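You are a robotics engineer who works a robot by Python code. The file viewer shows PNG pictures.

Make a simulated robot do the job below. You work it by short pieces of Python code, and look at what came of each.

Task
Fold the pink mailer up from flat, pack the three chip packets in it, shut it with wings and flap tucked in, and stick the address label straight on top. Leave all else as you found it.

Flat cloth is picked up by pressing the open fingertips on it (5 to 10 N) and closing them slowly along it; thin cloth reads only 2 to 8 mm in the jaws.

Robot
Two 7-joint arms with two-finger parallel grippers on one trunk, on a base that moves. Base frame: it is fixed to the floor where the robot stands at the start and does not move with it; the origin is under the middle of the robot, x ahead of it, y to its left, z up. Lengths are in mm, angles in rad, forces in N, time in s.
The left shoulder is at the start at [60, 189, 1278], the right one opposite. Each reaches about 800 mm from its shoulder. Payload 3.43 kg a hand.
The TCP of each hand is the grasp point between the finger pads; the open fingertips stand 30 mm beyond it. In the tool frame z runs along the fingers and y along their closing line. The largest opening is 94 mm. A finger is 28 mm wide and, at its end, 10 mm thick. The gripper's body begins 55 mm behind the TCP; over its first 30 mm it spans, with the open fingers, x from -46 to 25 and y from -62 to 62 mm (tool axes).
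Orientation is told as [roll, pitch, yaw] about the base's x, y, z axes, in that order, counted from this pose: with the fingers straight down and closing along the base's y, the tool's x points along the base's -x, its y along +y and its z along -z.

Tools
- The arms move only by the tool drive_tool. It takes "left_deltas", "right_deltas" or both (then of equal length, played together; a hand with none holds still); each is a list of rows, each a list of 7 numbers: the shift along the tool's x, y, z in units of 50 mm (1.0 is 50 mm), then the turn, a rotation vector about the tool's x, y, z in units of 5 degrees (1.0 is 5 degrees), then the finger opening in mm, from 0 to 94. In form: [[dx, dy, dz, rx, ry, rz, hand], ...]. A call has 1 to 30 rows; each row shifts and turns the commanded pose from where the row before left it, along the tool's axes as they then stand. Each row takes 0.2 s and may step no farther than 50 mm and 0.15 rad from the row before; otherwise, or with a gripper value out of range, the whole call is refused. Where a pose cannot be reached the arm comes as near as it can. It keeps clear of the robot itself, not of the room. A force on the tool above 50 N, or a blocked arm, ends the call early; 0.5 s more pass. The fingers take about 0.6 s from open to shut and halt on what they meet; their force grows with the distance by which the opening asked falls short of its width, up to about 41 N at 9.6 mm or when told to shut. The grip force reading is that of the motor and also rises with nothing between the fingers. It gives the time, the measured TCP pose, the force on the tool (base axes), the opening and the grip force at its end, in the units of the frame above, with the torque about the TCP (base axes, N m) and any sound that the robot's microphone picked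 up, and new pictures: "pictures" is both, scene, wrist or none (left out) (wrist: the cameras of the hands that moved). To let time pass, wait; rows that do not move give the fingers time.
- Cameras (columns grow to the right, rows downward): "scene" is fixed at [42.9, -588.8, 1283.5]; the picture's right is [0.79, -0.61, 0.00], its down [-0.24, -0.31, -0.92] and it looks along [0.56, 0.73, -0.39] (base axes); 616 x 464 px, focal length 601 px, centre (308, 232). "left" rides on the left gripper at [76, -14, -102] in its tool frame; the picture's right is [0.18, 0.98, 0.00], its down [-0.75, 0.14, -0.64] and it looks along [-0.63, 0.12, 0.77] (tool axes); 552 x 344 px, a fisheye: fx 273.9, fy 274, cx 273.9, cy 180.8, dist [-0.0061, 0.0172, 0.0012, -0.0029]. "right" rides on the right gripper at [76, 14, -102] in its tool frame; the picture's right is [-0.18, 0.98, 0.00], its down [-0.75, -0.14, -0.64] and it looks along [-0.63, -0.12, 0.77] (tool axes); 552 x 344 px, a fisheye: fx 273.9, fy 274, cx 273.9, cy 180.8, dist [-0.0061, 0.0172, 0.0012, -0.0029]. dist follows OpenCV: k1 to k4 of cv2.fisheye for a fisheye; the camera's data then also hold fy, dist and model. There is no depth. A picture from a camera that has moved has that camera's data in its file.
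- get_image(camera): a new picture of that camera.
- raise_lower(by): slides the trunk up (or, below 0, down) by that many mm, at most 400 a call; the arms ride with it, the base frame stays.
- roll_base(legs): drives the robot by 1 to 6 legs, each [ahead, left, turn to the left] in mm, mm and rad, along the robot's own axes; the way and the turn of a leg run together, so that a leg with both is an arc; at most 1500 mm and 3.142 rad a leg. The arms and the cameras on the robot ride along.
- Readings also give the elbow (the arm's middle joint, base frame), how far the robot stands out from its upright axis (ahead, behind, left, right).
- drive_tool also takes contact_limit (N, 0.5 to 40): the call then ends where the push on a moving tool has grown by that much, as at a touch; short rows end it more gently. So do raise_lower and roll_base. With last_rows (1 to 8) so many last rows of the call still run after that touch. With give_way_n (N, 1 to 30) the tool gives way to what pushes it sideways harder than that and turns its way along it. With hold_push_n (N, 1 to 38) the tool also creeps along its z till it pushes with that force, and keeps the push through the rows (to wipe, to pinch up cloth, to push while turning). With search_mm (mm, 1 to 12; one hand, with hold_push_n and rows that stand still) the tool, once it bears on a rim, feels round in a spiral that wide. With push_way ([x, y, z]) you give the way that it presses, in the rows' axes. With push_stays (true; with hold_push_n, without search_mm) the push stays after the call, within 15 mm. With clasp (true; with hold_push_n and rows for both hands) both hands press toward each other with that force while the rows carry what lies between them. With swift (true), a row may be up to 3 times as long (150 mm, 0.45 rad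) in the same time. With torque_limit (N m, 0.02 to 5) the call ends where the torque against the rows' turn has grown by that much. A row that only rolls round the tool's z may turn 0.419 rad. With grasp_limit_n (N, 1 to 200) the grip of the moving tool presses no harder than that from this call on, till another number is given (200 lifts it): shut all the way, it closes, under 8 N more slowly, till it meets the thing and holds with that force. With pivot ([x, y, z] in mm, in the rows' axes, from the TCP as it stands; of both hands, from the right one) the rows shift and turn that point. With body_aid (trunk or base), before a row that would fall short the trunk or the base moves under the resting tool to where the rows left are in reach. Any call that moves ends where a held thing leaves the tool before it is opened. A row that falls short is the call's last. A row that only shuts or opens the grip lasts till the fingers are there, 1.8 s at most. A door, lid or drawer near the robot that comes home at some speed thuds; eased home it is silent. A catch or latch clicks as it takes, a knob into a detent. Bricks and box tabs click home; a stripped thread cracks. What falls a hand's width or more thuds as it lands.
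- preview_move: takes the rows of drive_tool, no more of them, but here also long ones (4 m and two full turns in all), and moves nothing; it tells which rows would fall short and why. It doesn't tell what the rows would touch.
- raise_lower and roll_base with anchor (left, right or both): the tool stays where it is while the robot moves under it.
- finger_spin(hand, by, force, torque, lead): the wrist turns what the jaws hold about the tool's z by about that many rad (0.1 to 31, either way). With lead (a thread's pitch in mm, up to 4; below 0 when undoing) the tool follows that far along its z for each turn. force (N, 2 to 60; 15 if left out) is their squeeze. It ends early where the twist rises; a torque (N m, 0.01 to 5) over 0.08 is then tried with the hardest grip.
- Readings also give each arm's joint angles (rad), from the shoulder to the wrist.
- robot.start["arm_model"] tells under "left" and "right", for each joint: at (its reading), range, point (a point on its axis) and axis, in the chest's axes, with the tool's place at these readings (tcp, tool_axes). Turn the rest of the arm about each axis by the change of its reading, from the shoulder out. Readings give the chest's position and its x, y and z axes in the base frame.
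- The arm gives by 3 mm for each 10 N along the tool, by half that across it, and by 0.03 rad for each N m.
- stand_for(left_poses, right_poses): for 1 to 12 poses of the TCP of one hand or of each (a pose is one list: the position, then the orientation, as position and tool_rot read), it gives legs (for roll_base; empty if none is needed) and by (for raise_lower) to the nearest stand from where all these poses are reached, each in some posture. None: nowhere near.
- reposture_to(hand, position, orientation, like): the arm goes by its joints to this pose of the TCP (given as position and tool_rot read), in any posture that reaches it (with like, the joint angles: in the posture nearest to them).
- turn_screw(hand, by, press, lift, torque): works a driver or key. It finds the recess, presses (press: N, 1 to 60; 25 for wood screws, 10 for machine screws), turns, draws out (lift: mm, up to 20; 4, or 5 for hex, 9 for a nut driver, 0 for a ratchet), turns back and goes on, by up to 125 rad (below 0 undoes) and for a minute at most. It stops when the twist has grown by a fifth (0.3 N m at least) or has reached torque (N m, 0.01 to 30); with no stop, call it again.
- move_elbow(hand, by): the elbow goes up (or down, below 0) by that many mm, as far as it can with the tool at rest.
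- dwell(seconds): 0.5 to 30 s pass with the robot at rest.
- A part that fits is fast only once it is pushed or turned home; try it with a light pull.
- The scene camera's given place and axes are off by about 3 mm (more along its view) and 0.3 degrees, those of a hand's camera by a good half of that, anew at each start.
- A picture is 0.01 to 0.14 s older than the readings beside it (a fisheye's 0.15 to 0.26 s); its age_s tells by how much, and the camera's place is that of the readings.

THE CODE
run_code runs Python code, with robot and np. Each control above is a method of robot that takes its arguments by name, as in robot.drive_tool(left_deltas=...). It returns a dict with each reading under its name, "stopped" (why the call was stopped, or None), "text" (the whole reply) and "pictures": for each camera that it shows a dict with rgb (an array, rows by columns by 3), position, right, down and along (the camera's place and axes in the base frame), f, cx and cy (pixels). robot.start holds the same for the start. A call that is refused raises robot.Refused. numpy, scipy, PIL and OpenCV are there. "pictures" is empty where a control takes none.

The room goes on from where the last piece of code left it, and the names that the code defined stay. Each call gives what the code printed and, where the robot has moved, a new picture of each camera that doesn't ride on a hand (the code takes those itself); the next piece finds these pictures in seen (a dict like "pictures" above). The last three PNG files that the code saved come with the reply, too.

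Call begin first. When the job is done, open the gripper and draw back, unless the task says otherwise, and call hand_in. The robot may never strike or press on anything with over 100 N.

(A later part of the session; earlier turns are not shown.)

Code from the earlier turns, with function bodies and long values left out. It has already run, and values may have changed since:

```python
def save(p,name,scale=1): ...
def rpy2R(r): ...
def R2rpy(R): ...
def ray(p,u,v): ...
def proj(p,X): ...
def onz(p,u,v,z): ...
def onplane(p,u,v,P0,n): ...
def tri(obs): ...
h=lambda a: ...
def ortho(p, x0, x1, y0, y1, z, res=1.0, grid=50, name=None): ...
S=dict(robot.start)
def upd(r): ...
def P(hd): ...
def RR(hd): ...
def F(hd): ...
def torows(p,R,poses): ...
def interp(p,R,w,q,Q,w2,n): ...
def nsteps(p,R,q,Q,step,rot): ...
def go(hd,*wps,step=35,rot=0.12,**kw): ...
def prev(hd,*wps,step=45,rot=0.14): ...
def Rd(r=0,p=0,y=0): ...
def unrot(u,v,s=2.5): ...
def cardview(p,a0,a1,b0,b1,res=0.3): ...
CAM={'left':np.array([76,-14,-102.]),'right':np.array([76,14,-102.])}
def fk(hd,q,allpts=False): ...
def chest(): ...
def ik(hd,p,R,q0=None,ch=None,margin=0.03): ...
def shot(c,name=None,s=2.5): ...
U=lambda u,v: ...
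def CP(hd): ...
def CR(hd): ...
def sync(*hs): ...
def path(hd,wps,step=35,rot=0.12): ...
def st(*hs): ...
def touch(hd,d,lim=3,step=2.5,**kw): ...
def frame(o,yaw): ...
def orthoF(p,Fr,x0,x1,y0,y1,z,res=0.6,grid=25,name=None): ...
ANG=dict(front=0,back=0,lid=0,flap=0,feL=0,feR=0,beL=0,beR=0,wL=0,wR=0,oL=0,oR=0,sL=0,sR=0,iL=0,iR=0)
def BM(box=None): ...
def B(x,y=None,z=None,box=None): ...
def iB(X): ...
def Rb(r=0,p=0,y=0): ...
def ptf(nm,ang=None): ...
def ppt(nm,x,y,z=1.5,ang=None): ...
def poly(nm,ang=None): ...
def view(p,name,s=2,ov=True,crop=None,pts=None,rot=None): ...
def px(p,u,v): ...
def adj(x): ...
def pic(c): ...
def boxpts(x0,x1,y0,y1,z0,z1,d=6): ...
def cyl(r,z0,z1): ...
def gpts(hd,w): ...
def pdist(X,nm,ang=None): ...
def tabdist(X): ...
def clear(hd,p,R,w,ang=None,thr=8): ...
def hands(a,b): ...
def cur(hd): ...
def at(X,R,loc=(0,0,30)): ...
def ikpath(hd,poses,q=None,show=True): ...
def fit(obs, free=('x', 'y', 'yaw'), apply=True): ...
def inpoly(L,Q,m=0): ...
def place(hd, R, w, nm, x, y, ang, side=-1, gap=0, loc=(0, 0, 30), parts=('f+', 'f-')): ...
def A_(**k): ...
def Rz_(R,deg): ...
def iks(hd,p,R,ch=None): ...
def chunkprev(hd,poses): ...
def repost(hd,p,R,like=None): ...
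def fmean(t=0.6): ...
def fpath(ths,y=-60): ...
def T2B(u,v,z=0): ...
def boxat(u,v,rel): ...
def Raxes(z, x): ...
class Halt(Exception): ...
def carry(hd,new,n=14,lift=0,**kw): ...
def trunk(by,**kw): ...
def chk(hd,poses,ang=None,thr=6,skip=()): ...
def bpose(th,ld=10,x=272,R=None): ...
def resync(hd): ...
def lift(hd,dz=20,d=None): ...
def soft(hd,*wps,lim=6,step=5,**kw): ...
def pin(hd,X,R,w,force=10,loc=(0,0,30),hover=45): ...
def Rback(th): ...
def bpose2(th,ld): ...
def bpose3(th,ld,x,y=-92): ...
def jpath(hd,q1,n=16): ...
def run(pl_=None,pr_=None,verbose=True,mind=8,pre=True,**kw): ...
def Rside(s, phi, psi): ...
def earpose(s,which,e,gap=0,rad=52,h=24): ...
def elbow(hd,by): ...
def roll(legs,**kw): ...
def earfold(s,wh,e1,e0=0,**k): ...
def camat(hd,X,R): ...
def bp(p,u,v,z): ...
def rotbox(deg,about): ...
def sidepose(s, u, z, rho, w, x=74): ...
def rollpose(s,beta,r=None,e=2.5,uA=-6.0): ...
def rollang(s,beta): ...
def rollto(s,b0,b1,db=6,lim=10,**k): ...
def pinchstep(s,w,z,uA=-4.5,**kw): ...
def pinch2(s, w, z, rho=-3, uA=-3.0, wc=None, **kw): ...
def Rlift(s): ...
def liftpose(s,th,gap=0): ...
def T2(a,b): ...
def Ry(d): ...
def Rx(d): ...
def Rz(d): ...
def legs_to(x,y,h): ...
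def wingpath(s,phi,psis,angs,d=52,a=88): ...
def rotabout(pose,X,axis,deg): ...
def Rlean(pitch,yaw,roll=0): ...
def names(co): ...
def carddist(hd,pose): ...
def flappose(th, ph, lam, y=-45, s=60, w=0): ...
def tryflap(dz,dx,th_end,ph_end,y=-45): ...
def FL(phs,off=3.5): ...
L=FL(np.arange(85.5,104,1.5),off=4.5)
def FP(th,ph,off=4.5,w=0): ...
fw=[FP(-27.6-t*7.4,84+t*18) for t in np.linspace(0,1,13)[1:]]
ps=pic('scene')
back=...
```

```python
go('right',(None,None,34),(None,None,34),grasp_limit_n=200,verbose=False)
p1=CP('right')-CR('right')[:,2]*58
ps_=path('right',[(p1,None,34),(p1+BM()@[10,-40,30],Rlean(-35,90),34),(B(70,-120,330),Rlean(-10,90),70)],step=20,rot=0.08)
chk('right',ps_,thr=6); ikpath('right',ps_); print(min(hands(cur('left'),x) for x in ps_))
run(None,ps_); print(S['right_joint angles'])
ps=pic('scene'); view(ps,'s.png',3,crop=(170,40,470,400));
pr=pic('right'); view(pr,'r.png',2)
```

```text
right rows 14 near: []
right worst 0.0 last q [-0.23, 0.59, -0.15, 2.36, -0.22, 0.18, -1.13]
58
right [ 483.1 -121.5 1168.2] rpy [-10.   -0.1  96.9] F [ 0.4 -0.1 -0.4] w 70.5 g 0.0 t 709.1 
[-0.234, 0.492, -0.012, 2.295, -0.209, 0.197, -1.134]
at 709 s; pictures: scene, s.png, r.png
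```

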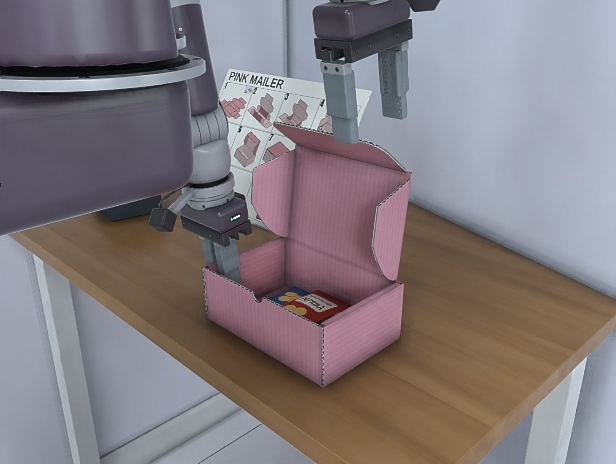

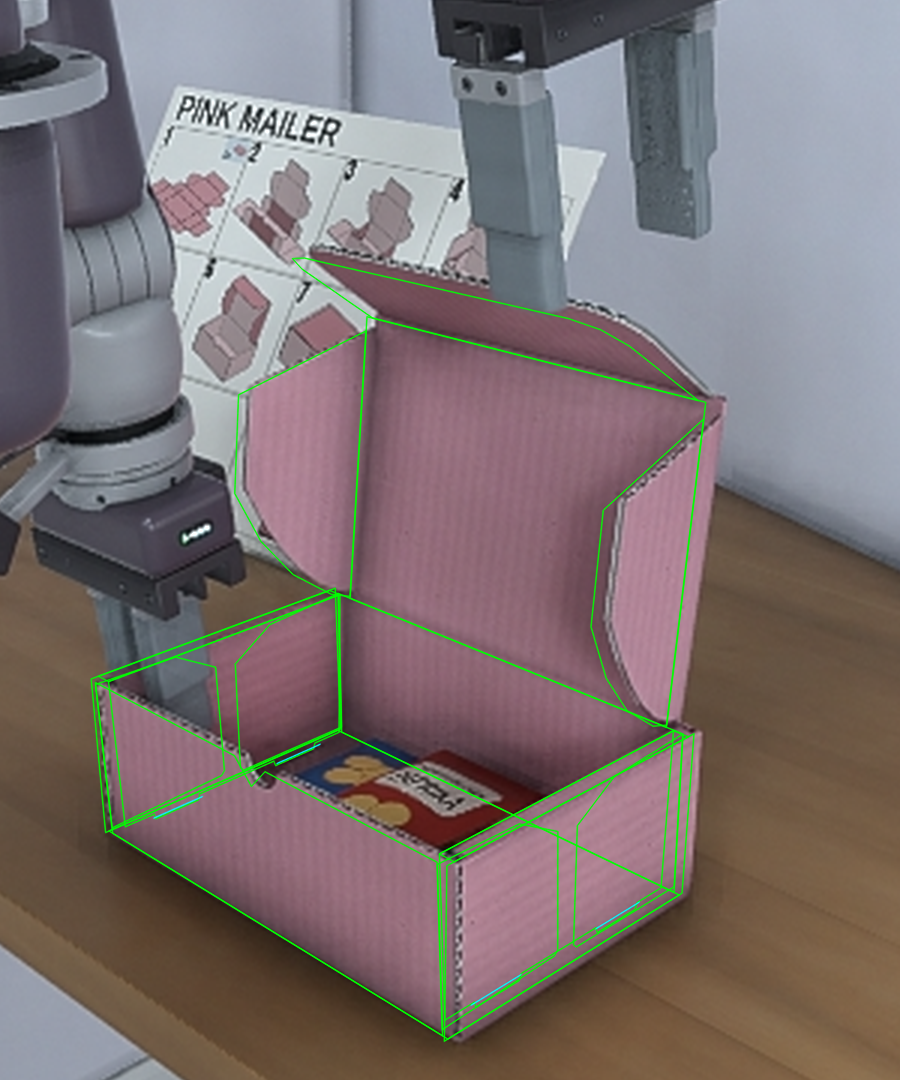

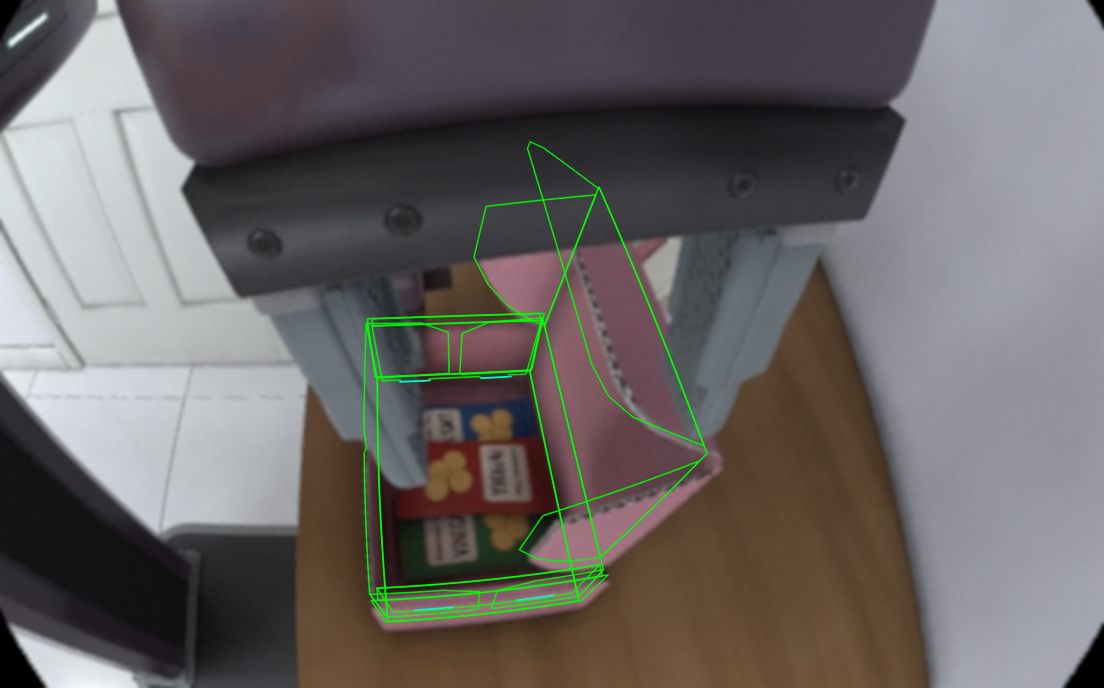

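```python
fit([(ps,460,1040,'base',0,-114,0),(ps,107,830,'base',0,114,0),(ps,459,858,'front',-81,-111,0),(ps,98,682,'front',-81,111,0),(ps,690,893,'base',148,-114,0),
     (ps,622,497,'wR',340,-174),(ps,608,622,'wR',292,-174),(ps,246,395,'wL',340,174),(ps,242,490,'wL',292,174),(ps,722,399,'lid',373,-102),(ps,312,251,'flap',441,91),
     (pr,559,521,'wR',340,-174),(pr,531,557,'wR',292,-174),(pr,718,461,'lid',373,-102),(pr,632,402,'flap',446,-78),(pr,372,603,'front',-81,-111,0)],free=('x','y','yaw','lid','wL','wR','flap'))
view(ps,'s.png',3,crop=(170,40,470,400)); view(pr,'r.png',2);
```

```text
fit [399.5 -19.1] 8.1 {'lid': -7.9, 'wL': 80.4, 'wR': 83.8, 'flap': 60.9} res [ 3.   6.3  4.2  2.9  2.6  2.5  0.5  2.9  0.7  1.8  1.7  0.5  1.1  2.5 12.9  0.6]
at 709 s; pictures: s.png, r.png
```

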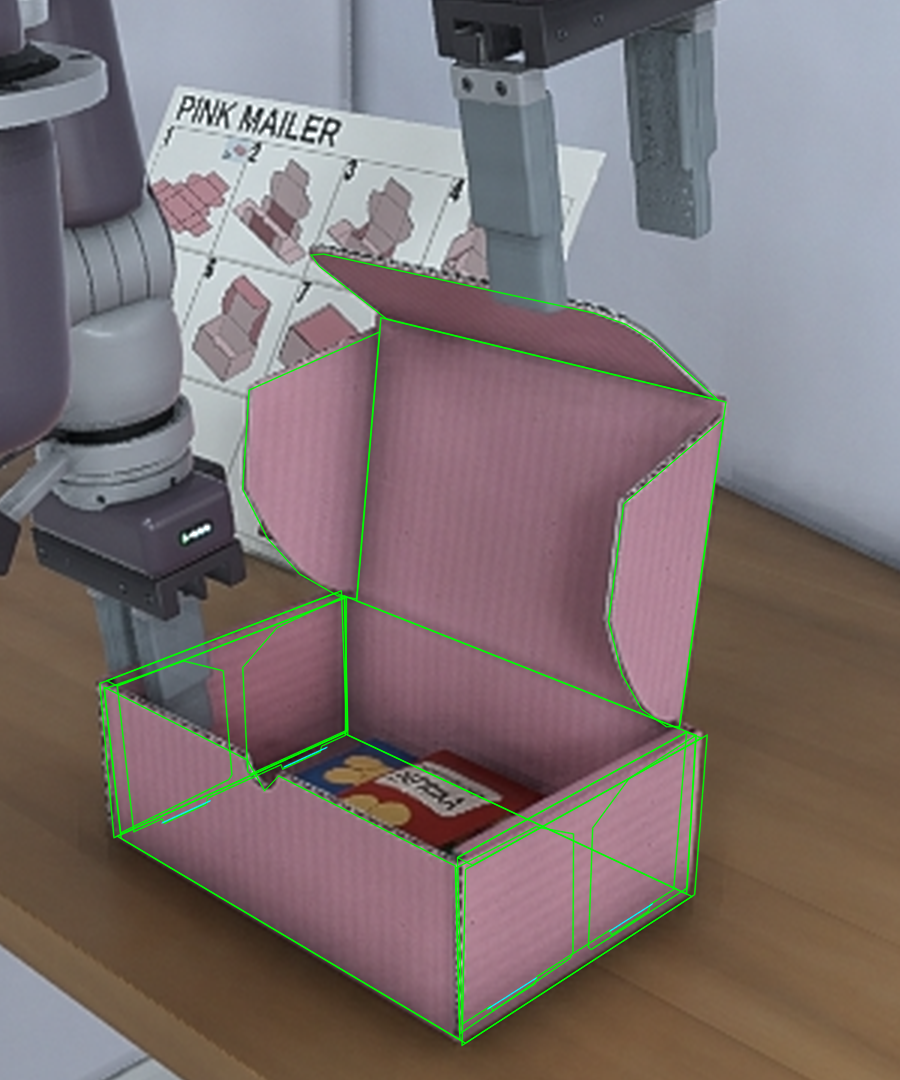

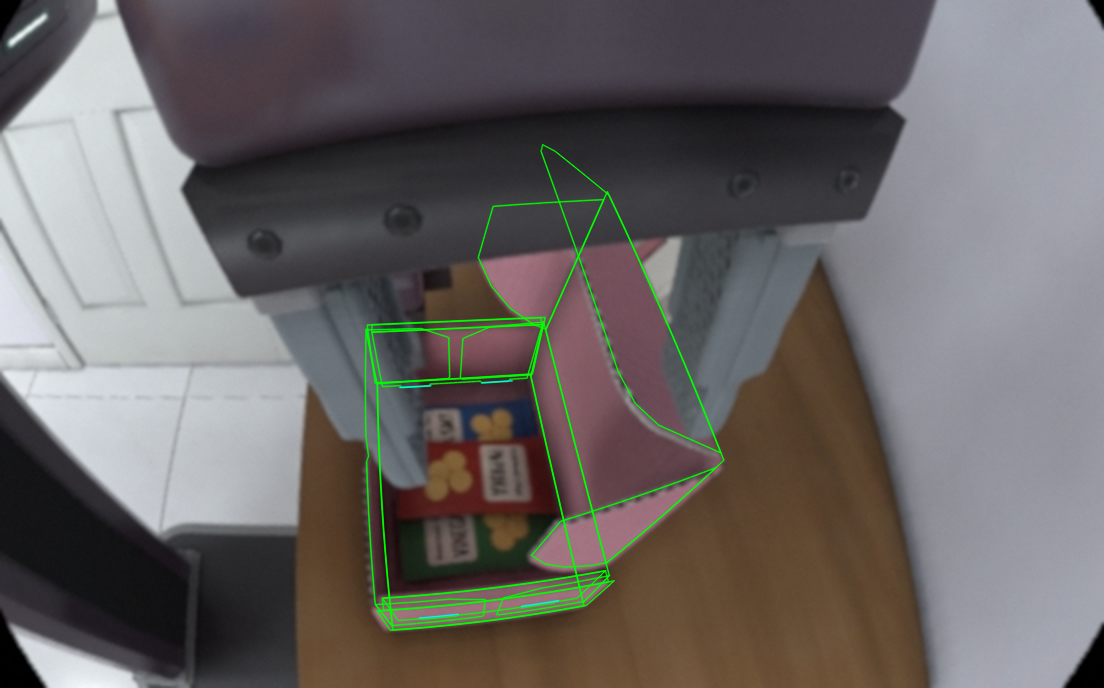

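```python
go('left',(None,None,36),(None,None,36),grasp_limit_n=200,verbose=False)
go('left',(CP('left')-CR('left')[:,2]*70,None,36),step=20,verbose=False)
Ro=Rlean(0,-90,-25)
ps_=path('left',[(B(5,175,170),Rb(-15,0,-20),60),(B(15,205,150),Ro,94)])
chk('left',ps_,thr=12); ikpath('left',ps_); print(iB(ps_[-1][0]+Ro@CAM['left']))
run(ps_,None); print(S['left_joint angles'])
pl=pic('left'); view(pl,'l.png',2)
```

```text
left rows 15 near: []
left worst 0.0 last q [0.34, 0.37, 1.3, 1.29, 0.95, 0.52, -2.8]
[  1.  317.  210.3]
left [386.5 186.  989. ] rpy [ -0.5 -25.  -82.1] F [ 0.1 -0.8 -0.5] w 93.8 g 0.0 t 715.4 
[0.339, 0.419, 1.182, 1.393, 0.972, 0.504, -2.836]
at 715 s; pictures: scene, l.png
```

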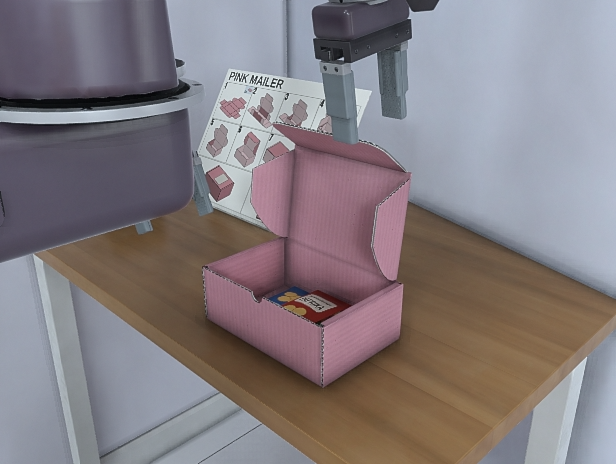

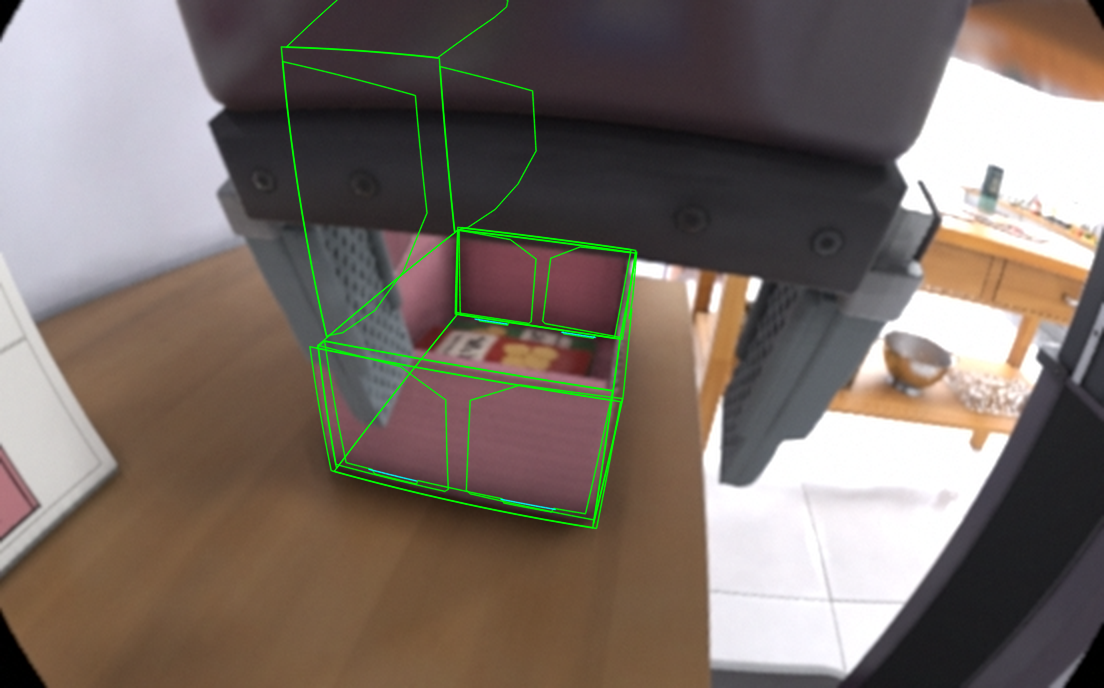

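```python
go('left',(B(15,200,170),Rlean(0,-88,-34),94)); print(S['left_joint angles'])
HX,HZ,LL=148.,82.5,146.
def geo(th,ph,s,Lr,h=3.0):
    t=np.radians(th); f=np.radians(th+ph)
    dl=np.array([-np.sin(t),np.cos(t)]); nl=np.array([np.cos(t),np.sin(t)])
    df=np.array([-np.sin(f),np.cos(f)]); nf=np.array([np.cos(f),np.sin(f)])
    T=np.array([HX,HZ])+LL*dl
    return T+s*df+h*nf, T-Lr*dl+h*nl, T, T+73*df
YB=-15
def tool2(E2,pitch,w,y=None):
    p_=np.radians(pitch); zt=np.array([np.sin(p_),-np.cos(p_)]); u=np.array([np.cos(p_),np.sin(p_)])
    c=E2+u*w/2-30*zt
    return (B(c[0],YB if y is None else y,c[1]),Rlean(-pitch,90),w)
def strad(th,ph,s=50,Lr=52):
    E2,E1,T,Ft=geo(th,ph,s,Lr); d=E1-E2
    return tool2(E2,np.degrees(np.arctan2(d[1],d[0])),float(np.linalg.norm(d)))
for th,ph in [(30,77),(38,82),(43,87),(47,92),(51,98),(54,103),(57,107),(62,108),(66,107)]:
    E2,E1,T,Ft=geo(th,ph,50,52); d=E1-E2
    print(th,ph,'E2',E2.round(),'E1',E1.round(),'w',np.linalg.norm(d).round(1),'pitch',np.degrees(np.arctan2(d[1],d[0])).round(1),'tip',Ft.round(1))
def ph1(th,pitch,w=84):
    ph=np.interp(th,[-8,10,25,38],[61,68,75,82]); E2=geo(th,ph,50,52)[0]
    # while the flap still rises toward the front, the finger's outer edge is what touches
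    slope=np.radians(90-(th+ph)+pitch*1.0)
    if slope>0: E2=E2+np.array([5,5*np.tan(slope)])*min(1,slope/0.15)
    return tool2(E2,pitch,w),A_(lid=th,flap=ph)
P1=[ph1(th,np.interp(th,[-8,10,38],[3,0,-11])) for th in np.arange(-8,39,2.)]
ikpath('right',[x[0] for x in P1]+[strad(*a) for a in [(43,87),(51,98),(57,107),(66,107)]])
for x,A in P1[::4]: print(A['lid'],iB(x[0]).round(),clear('right',*x,A,8))
```

```text
left [ 386.7  182.1 1009.4] rpy [ -1.4 -33.9 -79.8] F [-0.3  0.6  0.3] w 93.8 g 0.1 t 716.1 
[0.414, 0.417, 1.166, 1.389, 0.972, 0.674, -2.857]
30 77 E2 [ 26. 197.] E1 [104. 165.] w 83.6 pitch -22.4 tip [  5.2 187.6]
38 82 E2 [ 13. 175.] E1 [ 92. 158.] w 80.9 pitch -11.9 tip [ -5.1 161. ]
43 87 E2 [  8. 159.] E1 [ 86. 153.] w 78.1 pitch -4.5 tip [ -7.5 142.4]
47 92 E2 [  6. 146.] E1 [ 81. 149.] w 75.2 pitch 1.9 tip [ -6.7 127. ]
51 98 E2 [  6. 133.] E1 [ 77. 144.] w 71.5 pitch 8.8 tip [ -3.1 111.8]
54 103 E2 [  8. 123.] E1 [ 74. 140.] w 68.2 pitch 14.2 tip [  1.4 101.1]
57 107 E2 [  9. 115.] E1 [ 71. 136.] w 65.5 pitch 19.1 tip [ 5.4 91.8]
62 108 E2 [  7. 102.] E1 [ 66. 129.] w 64.8 pitch 24.6 tip [ 6.4 79.2]
66 107 E2 [ 6. 93.] E1 [ 63. 123.] w 65.5 pitch 28.1 tip [ 5.7 69.4]
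right worst 0.0 last q [-0.72, 1.07, 0.19, 2.18, 0.47, -0.74, -1.28]
-8.0 [176. -15. 296.] ['f+/flap 3']
0.0 [150. -15. 287.] ['f+/flap 3']
8.0 [127. -15. 274.] ['f+/flap 3']
16.0 [102. -15. 257.] ['f+/flap 3']
24.0 [ 83. -15. 237.] ['f+/flap 3']
32.0 [ 69. -15. 215.] ['f+/flap 3']
at 716 s; pictures: scene
```

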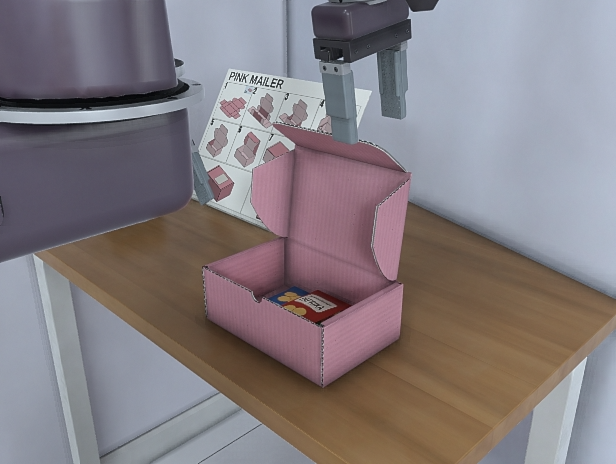

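```python
KEY=np.array([(38,82),(43,87),(47,92),(51,98),(54,103),(57,107),(62,108),(66,107)])
c,C=chest()
for dx in (0,-60):
  for Lr in (52,62):
    Pp=[x[0] for x in P1]+[strad(th,np.interp(th,*KEY.T),50,Lr) for th in np.arange(40,67,1.)]
    q=S['right_joint angles']; Q=[]; worst=0
    for p_,R_,_ in Pp:
        q,e_=ik('right',p_,R_,q,(c+C@np.array([dx,0,0]),C)); Q.append(q); worst=max(worst,e_)
    Q=np.array(Q); ths=list(np.arange(-8,39,2.))+list(np.arange(40,67,1.))
    print(dx,Lr,round(worst,1),[(int(t),*np.round(x[4:6],2).tolist()) for t,x in list(zip(ths,Q))[::4]])
```

```text
0 52 0.0 [(-8, -0.03, 0.67), (0, -0.02, 0.62), (8, -0.0, 0.56), (16, 0.03, 0.53), (24, 0.08, 0.52), (32, 0.12, 0.51), (40, 0.15, 0.44), (44, 0.09, 0.25), (48, -0.37, 0.08), (52, -0.79, 0.14), (56, -1.08, 0.19), (60, -1.79, 0.24), (64, -2.1, 0.33)]
0 62 0.0 [(-8, -0.03, 0.67), (0, -0.02, 0.62), (8, -0.0, 0.56), (16, 0.03, 0.53), (24, 0.08, 0.52), (32, 0.12, 0.51), (40, 0.17, 0.56), (44, 0.15, 0.38), (48, 0.06, 0.19), (52, -0.52, 0.09), (56, -0.82, 0.14), (60, -0.97, 0.19), (64, -1.59, 0.2)]
-60 52 0.0 [(-8, -0.02, 0.86), (0, -0.01, 0.79), (8, -0.0, 0.73), (16, 0.02, 0.69), (24, 0.05, 0.69), (32, 0.08, 0.69), (40, 0.1, 0.62), (44, 0.05, 0.42), (48, -0.12, 0.22), (52, -0.74, 0.12), (56, -1.04, 0.17), (60, -1.19, 0.21), (64, -1.74, 0.24)]
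-60 62 0.0 [(-8, -0.02, 0.86), (0, -0.01, 0.79), (8, -0.0, 0.73), (16, 0.02, 0.69), (24, 0.05, 0.69), (32, 0.08, 0.69), (40, 0.12, 0.75), (44, 0.09, 0.56), (48, 0.03, 0.36), (52, -0.22, 0.17), (56, -0.79, 0.12), (60, -1.0, 0.15), (64, -1.13, 0.19)]
at 716 s; pictures: none, as the robot has not moved
```

```python
x0=P1[0][0]
ps_=path('right',[(B(120,-60,345),Rlean(-6,90),84),(x0[0]+[0,0,28],x0[1],84)],step=25)
chk('right',ps_,thr=10); run(None,ps_)
pr=pic('right'); view(pr,'r.png',2)
pl=pic('left'); view(pl,'l.png',2)
ps=pic('scene'); view(ps,'s.png',3,crop=(170,40,470,400));
```

```text
right rows 7 near: []
right [ 575.4   -7.6 1160.5] rpy [-3.   0.2 97.7] F [-0.2  0.1  0.5] w 84.3 g 0.0 t 718.2
at 718 s; pictures: scene, r.png, l.png, s.png
```

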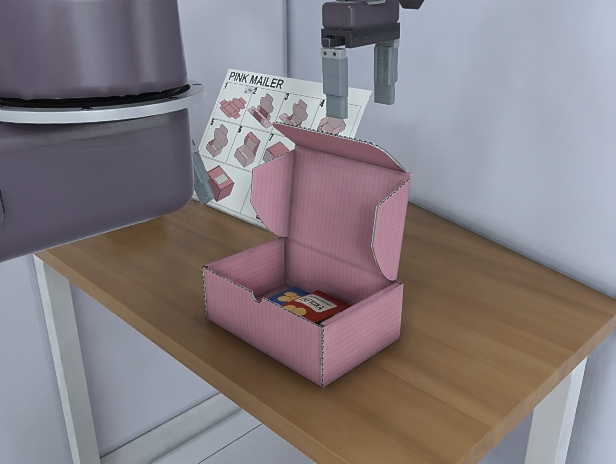

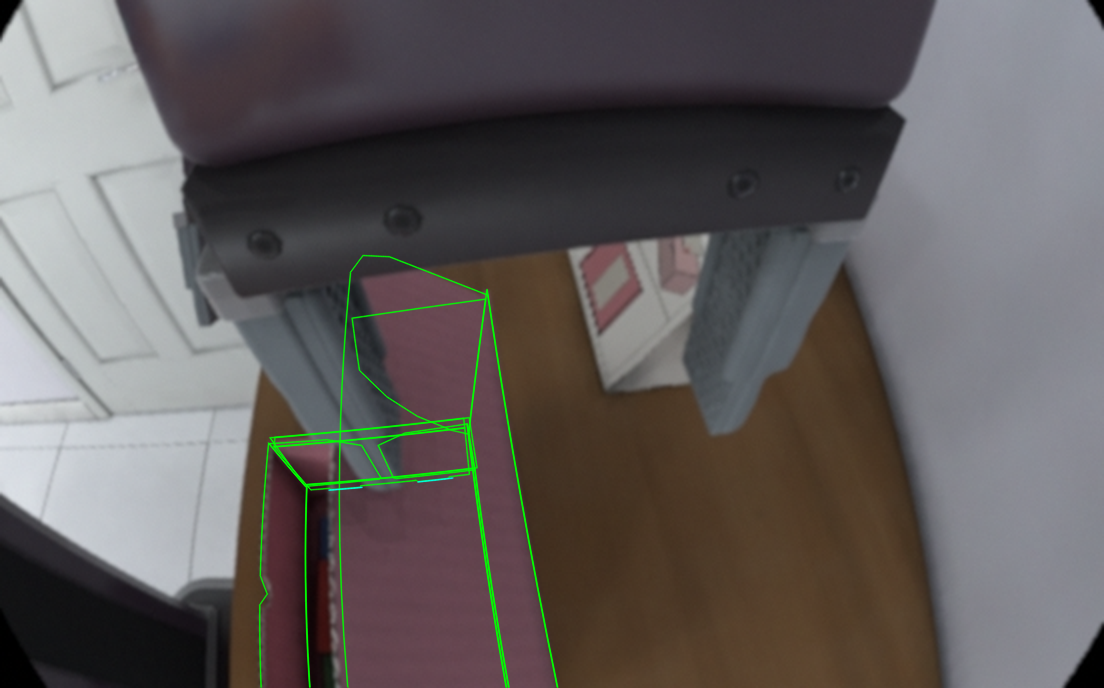

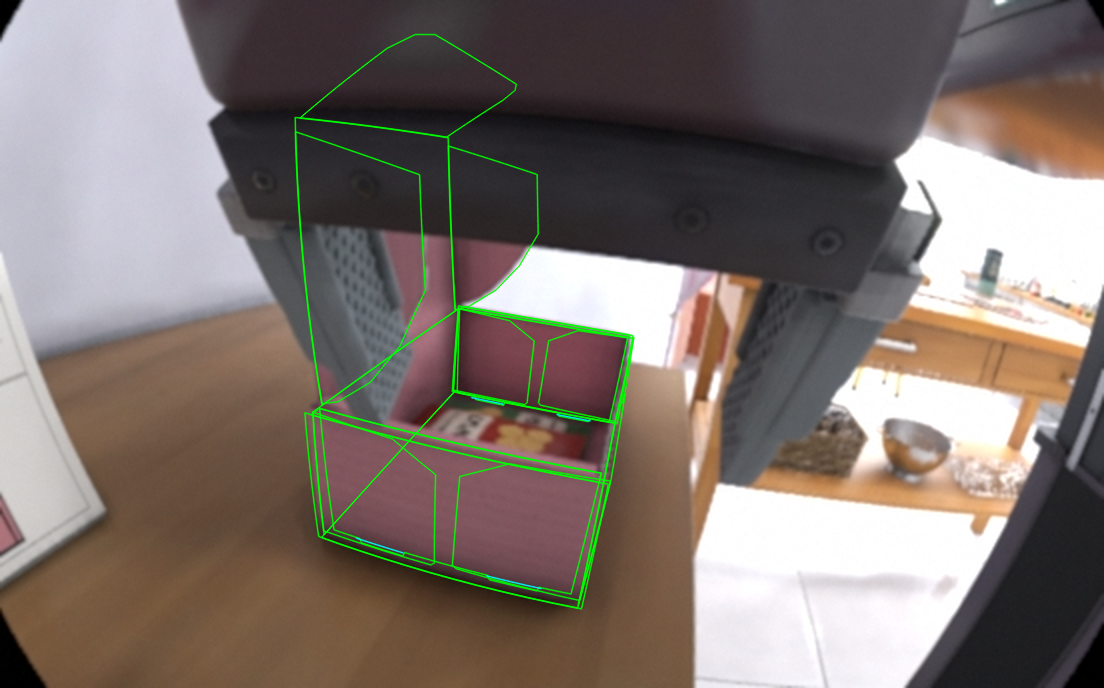

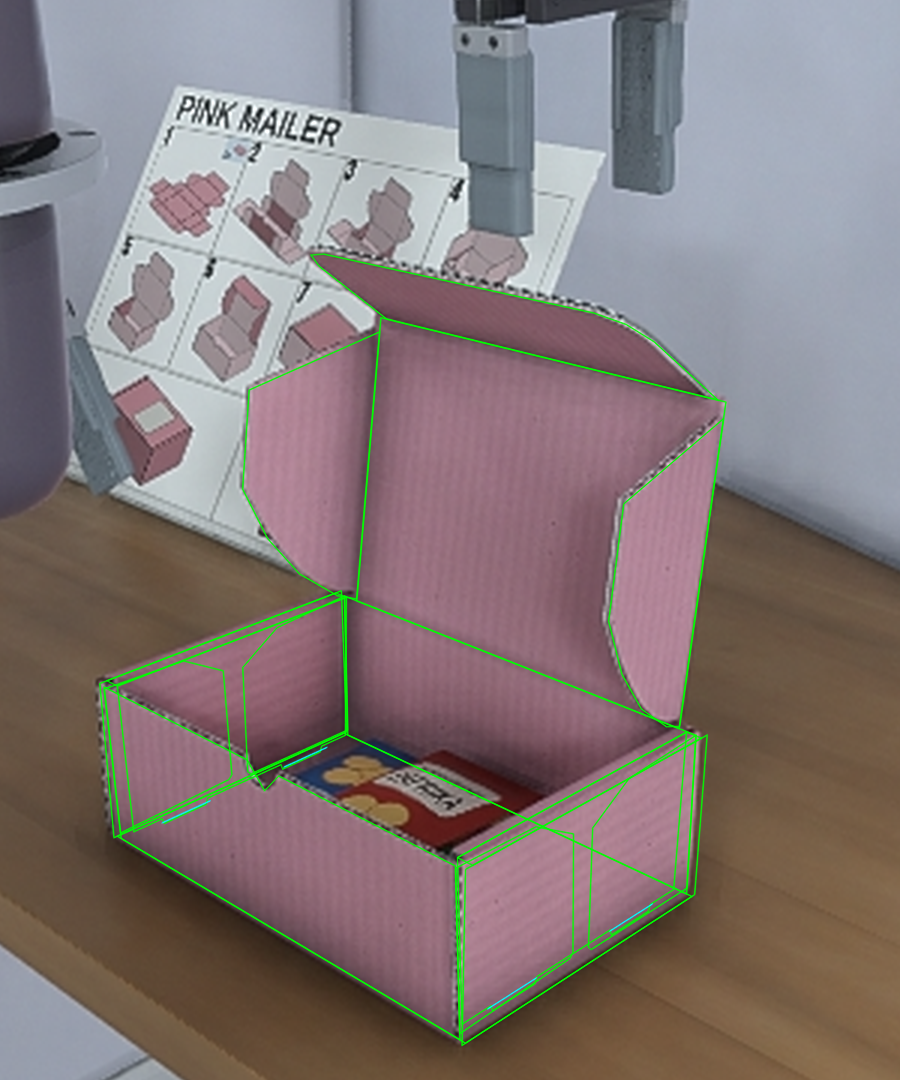

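```python
def look3():
    global pr,pl,ps
    pr=pic('right'); view(pr,'r.png',2)
    pl=pic('left'); view(pl,'l.png',2)
    ps=pic('scene'); view(ps,'s.png',3,crop=(170,100,470,420))
go('right',x0,step=7,contact_limit=5,verbose=False)
run(None,[x[0] for x in P1[1:14]],contact_limit=6); ANG.update(lid=P1[13][1]['lid'],flap=P1[13][1]['flap'],wL=88,wR=88); print(ANG['lid'],ANG['flap'])
look3()
```

```text
right [ 497.2  -19.9 1091.3] rpy [ 2.9  0.2 97.8] F [ 1.9 -1.2  0.3] w 84.4 g 0.1 t 724.7 
18.0 71.73333333333333
at 725 s; pictures: scene, r.png, l.png, s.png
```

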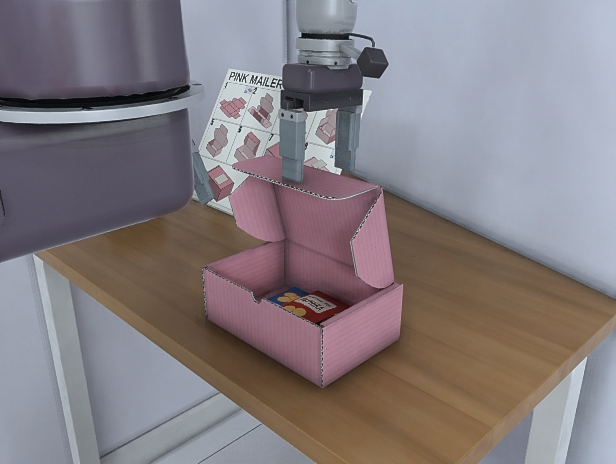

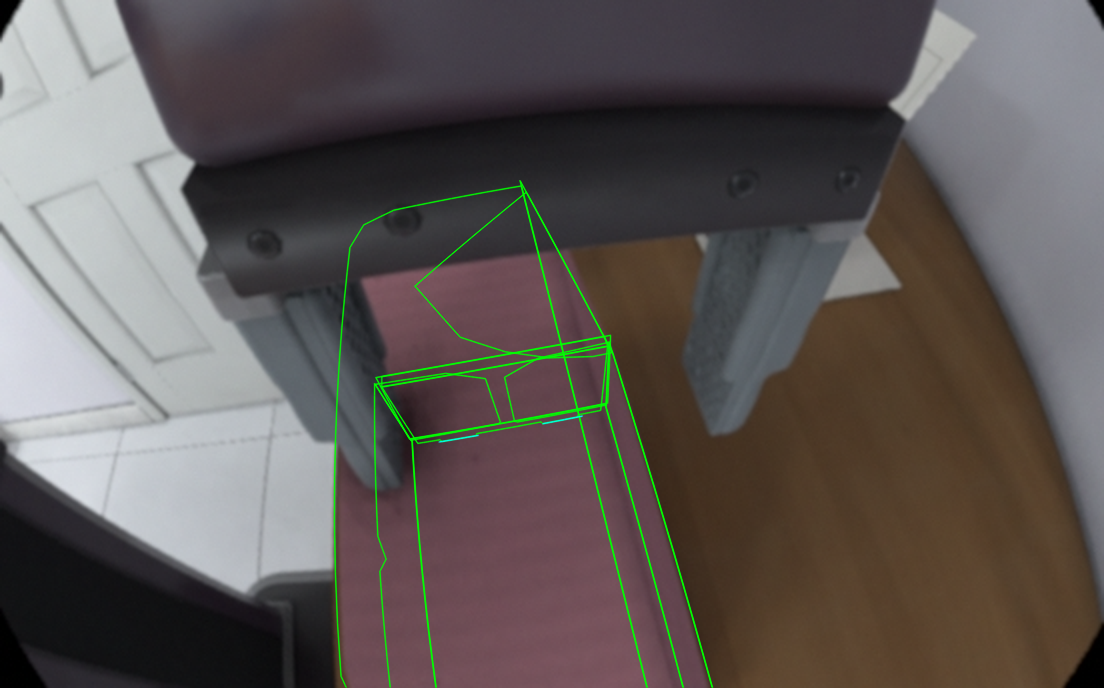

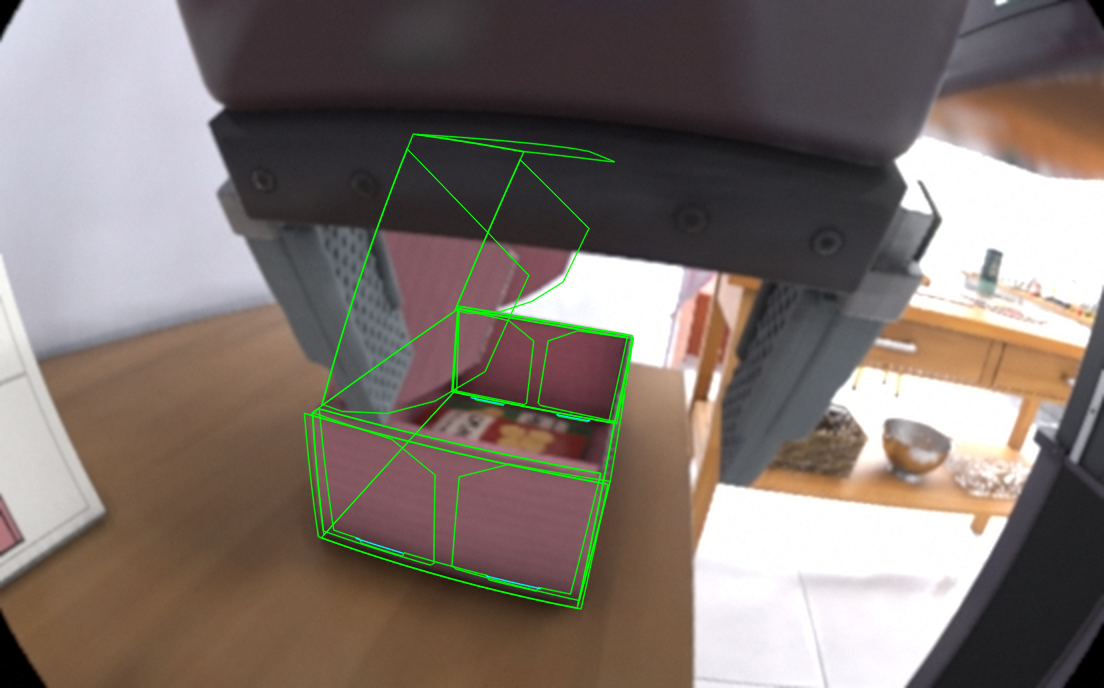

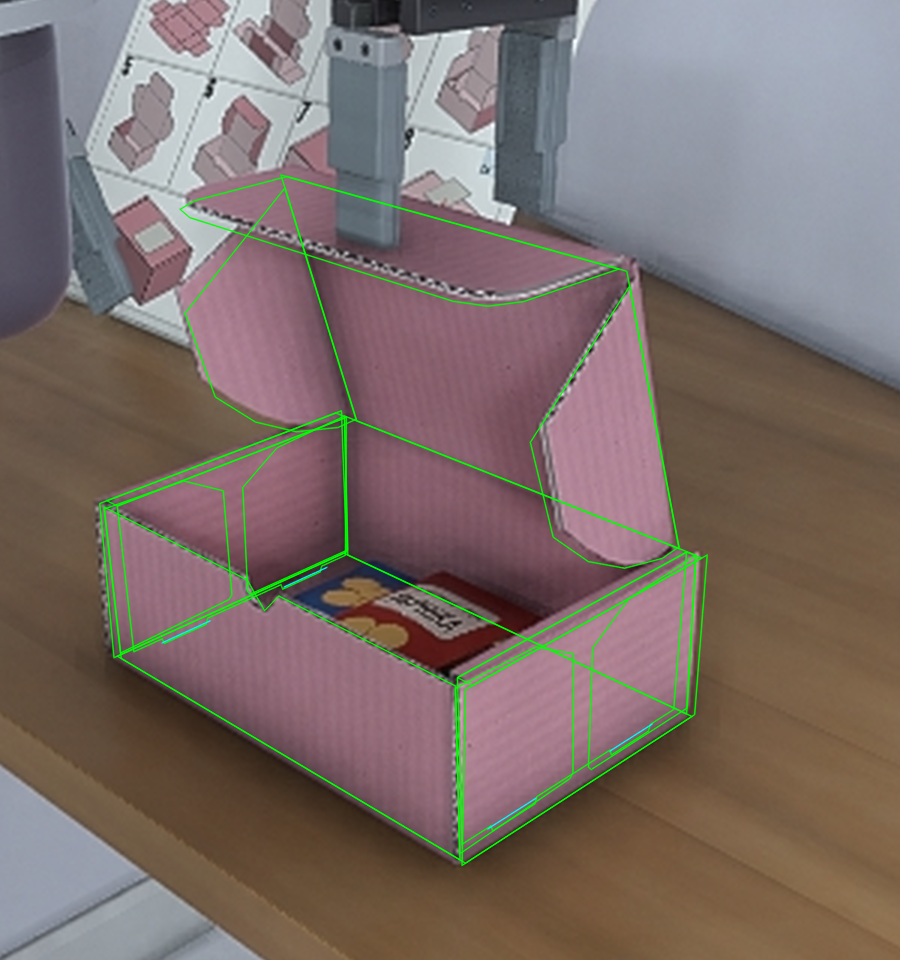

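```python
run(None,[x[0] for x in P1[14:20]],contact_limit=6); ANG.update(lid=P1[19][1]['lid'],flap=P1[19][1]['flap']); print(ANG['lid'],ANG['flap'])
look3(); view(ps,'s.png',4,ov=False,crop=(190,130,420,400));
```

```text
right [ 475.8  -25.2 1060.2] rpy [ 7.7 -0.1 98.3] F [ 0.9 -0.5  1.4] w 84.4 g 0.0 t 726.7 
30.0 77.6923076923077
at 727 s; pictures: scene, r.png, l.png, s.png
```

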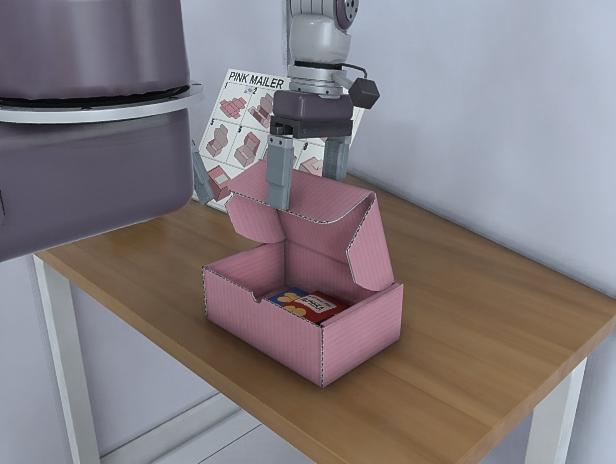

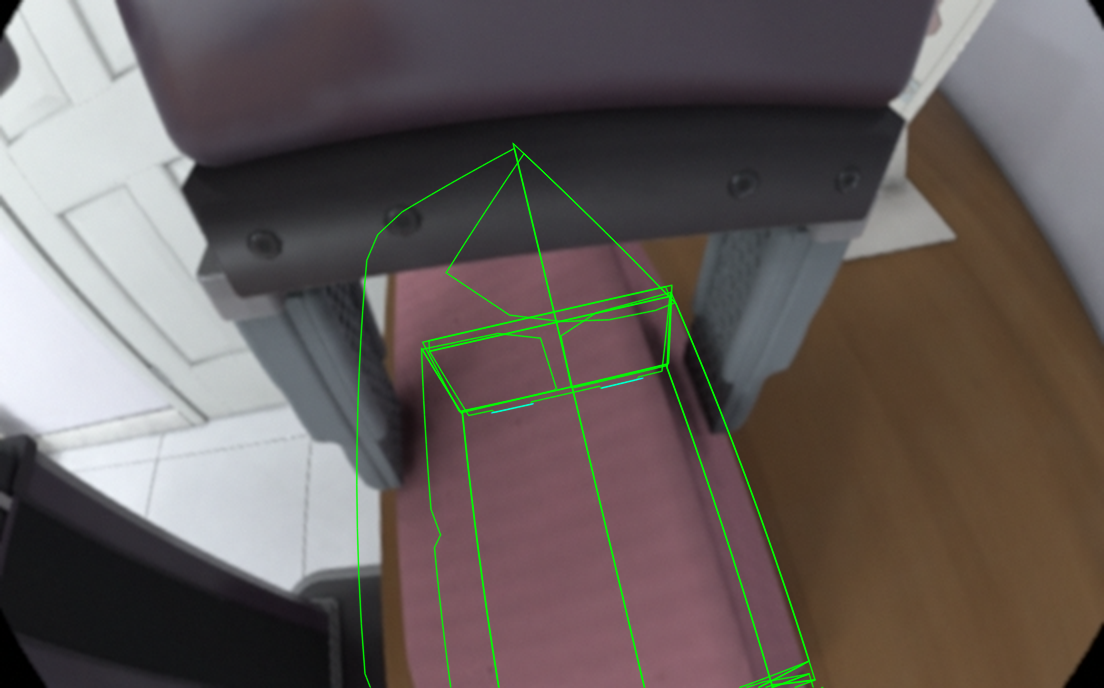

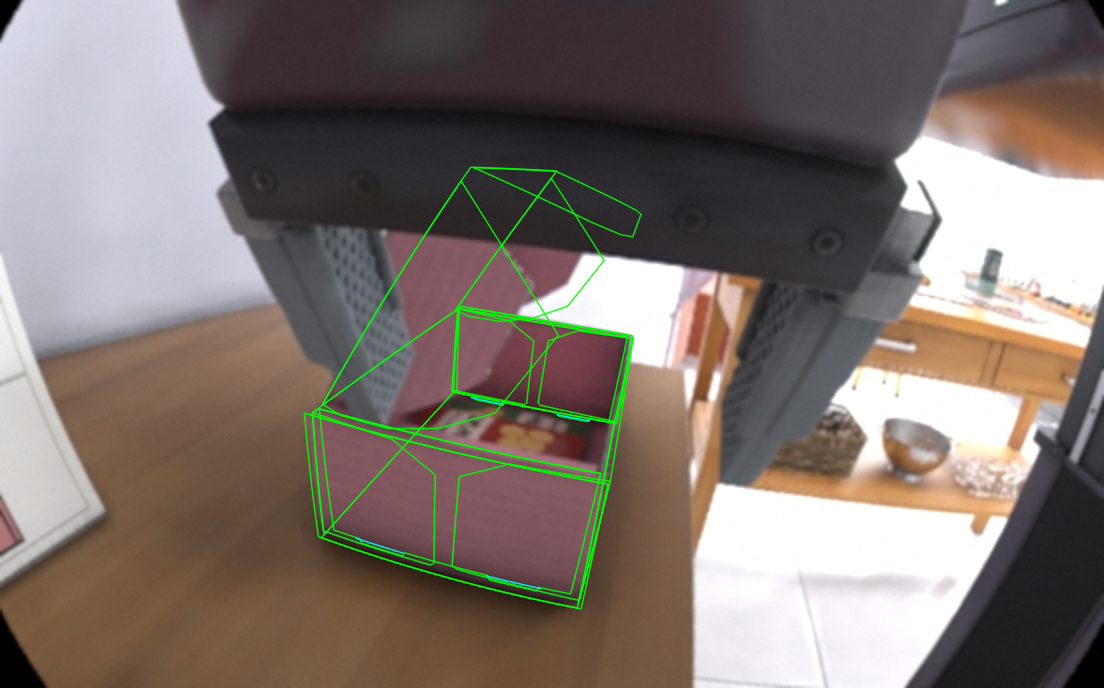

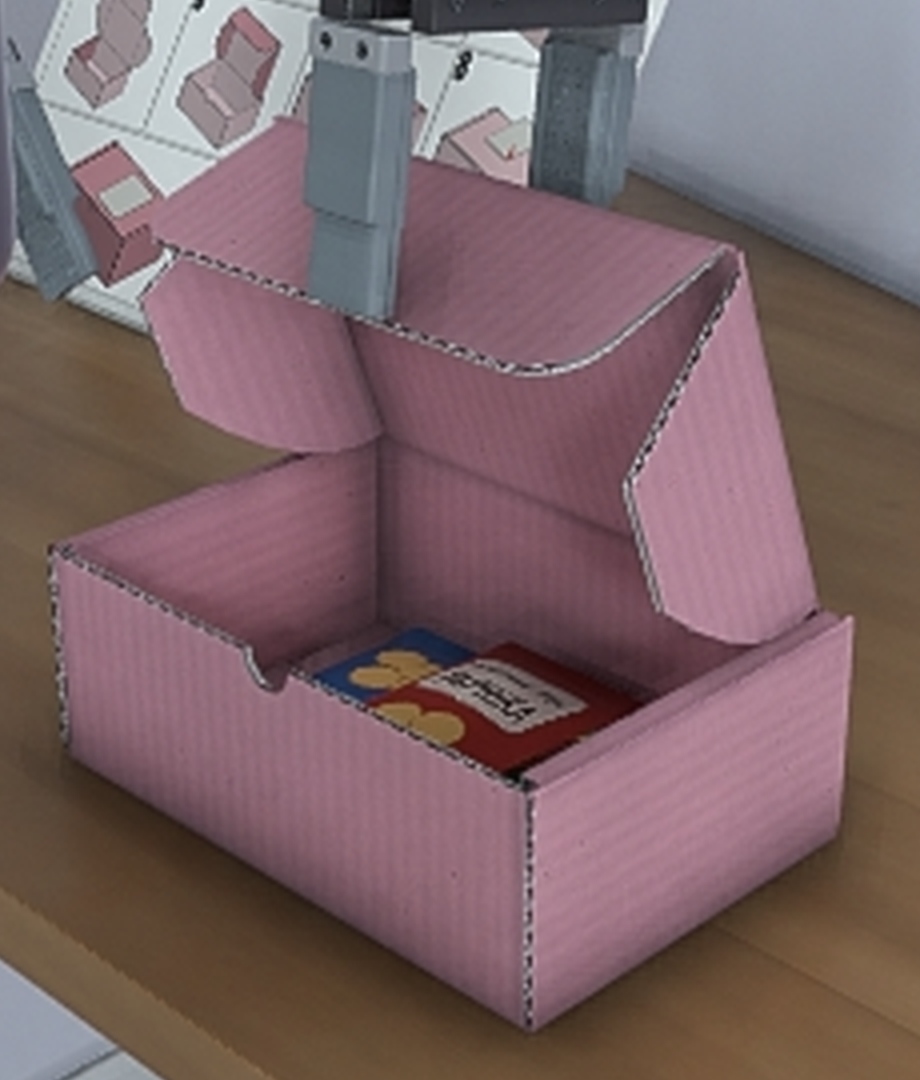

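```python
run(None,[x[0] for x in P1[18::-2]],contact_limit=6)
go('right',(P1[0][0][0]+[0,0,35],None),verbose=False)
ANG.update(lid=-5,flap=61,wL=83,wR=83)
look3()
def wp2(s,phi,psi,oms,lid,d=56,a=72):
    hd='left' if s>0 else 'right'; nm='wL' if s>0 else 'wR'; out=[]; R_=Rside(s,phi,psi)
    for om in oms:
        A=A_(**{nm:om,'lid':lid-np.interp(om,[112,136],[0,8])})
        out.append((place(hd,R_,0,nm,228+a,s*(102+d),A),R_,0,A))
    return out
for phi,psi in [(30,30),(40,30),(40,40),(50,30),(50,15),(30,45)]:
    Wp=wp2(-1,phi,psi,[80,100,120,137],-5)
    w,Q=ikpath('right',Wp,q=[0.1,0.5,0.9,1.6,1.4,0.5,-1.3],show=False)
    print(phi,psi,round(w,1),np.round(Q[0],2)[4:6],np.round(Q[-1],2).tolist(),[[c for c in clear('right',*x[:3],x[3],15) if not (c[:2] in('f+','f-') and '/w' in c)] for x in Wp])
```

```text
right [ 576.    -9.5 1134.6] rpy [-2.6  0.  98.1] F [ 0.4 -0.5 -0.3] w 84.5 g 0.2 t 732.3 
30 30 0.0 [2.  0.6] [-0.04, 0.24, 1.39, 1.31, 2.15, 0.55, -1.96] [[], ['body/flap 10'], ['body/flap 4'], ['body/flap 4']]
40 30 0.0 [1.8 0.8] [0.07, 0.44, 1.2, 1.36, 1.95, 0.74, -1.84] [[], [], ['body/flap 9'], ['body/flap 2']]
40 40 0.0 [2.  0.8] [0.04, 0.38, 1.34, 1.35, 2.25, 0.83, -2.07] [[], [], [], ['body/flap 13']]
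50 30 0.0 [1.6 0.9] [0.17, 0.64, 1.04, 1.35, 1.75, 0.9, -1.72] [[], [], [], ['body/flap 8']]
50 15 0.0 [1.3 0.9] [0.17, 0.75, 0.84, 1.34, 1.43, 0.9, -1.45] [[], [], [], ['body/flap 4']]
30 45 0.0 [2.5 0.9] [-0.12, 0.3, 1.43, 1.39, 2.71, 0.84, -2.41] [[], [], [], []]
at 733 s; pictures: scene, r.png, l.png, s.png
```

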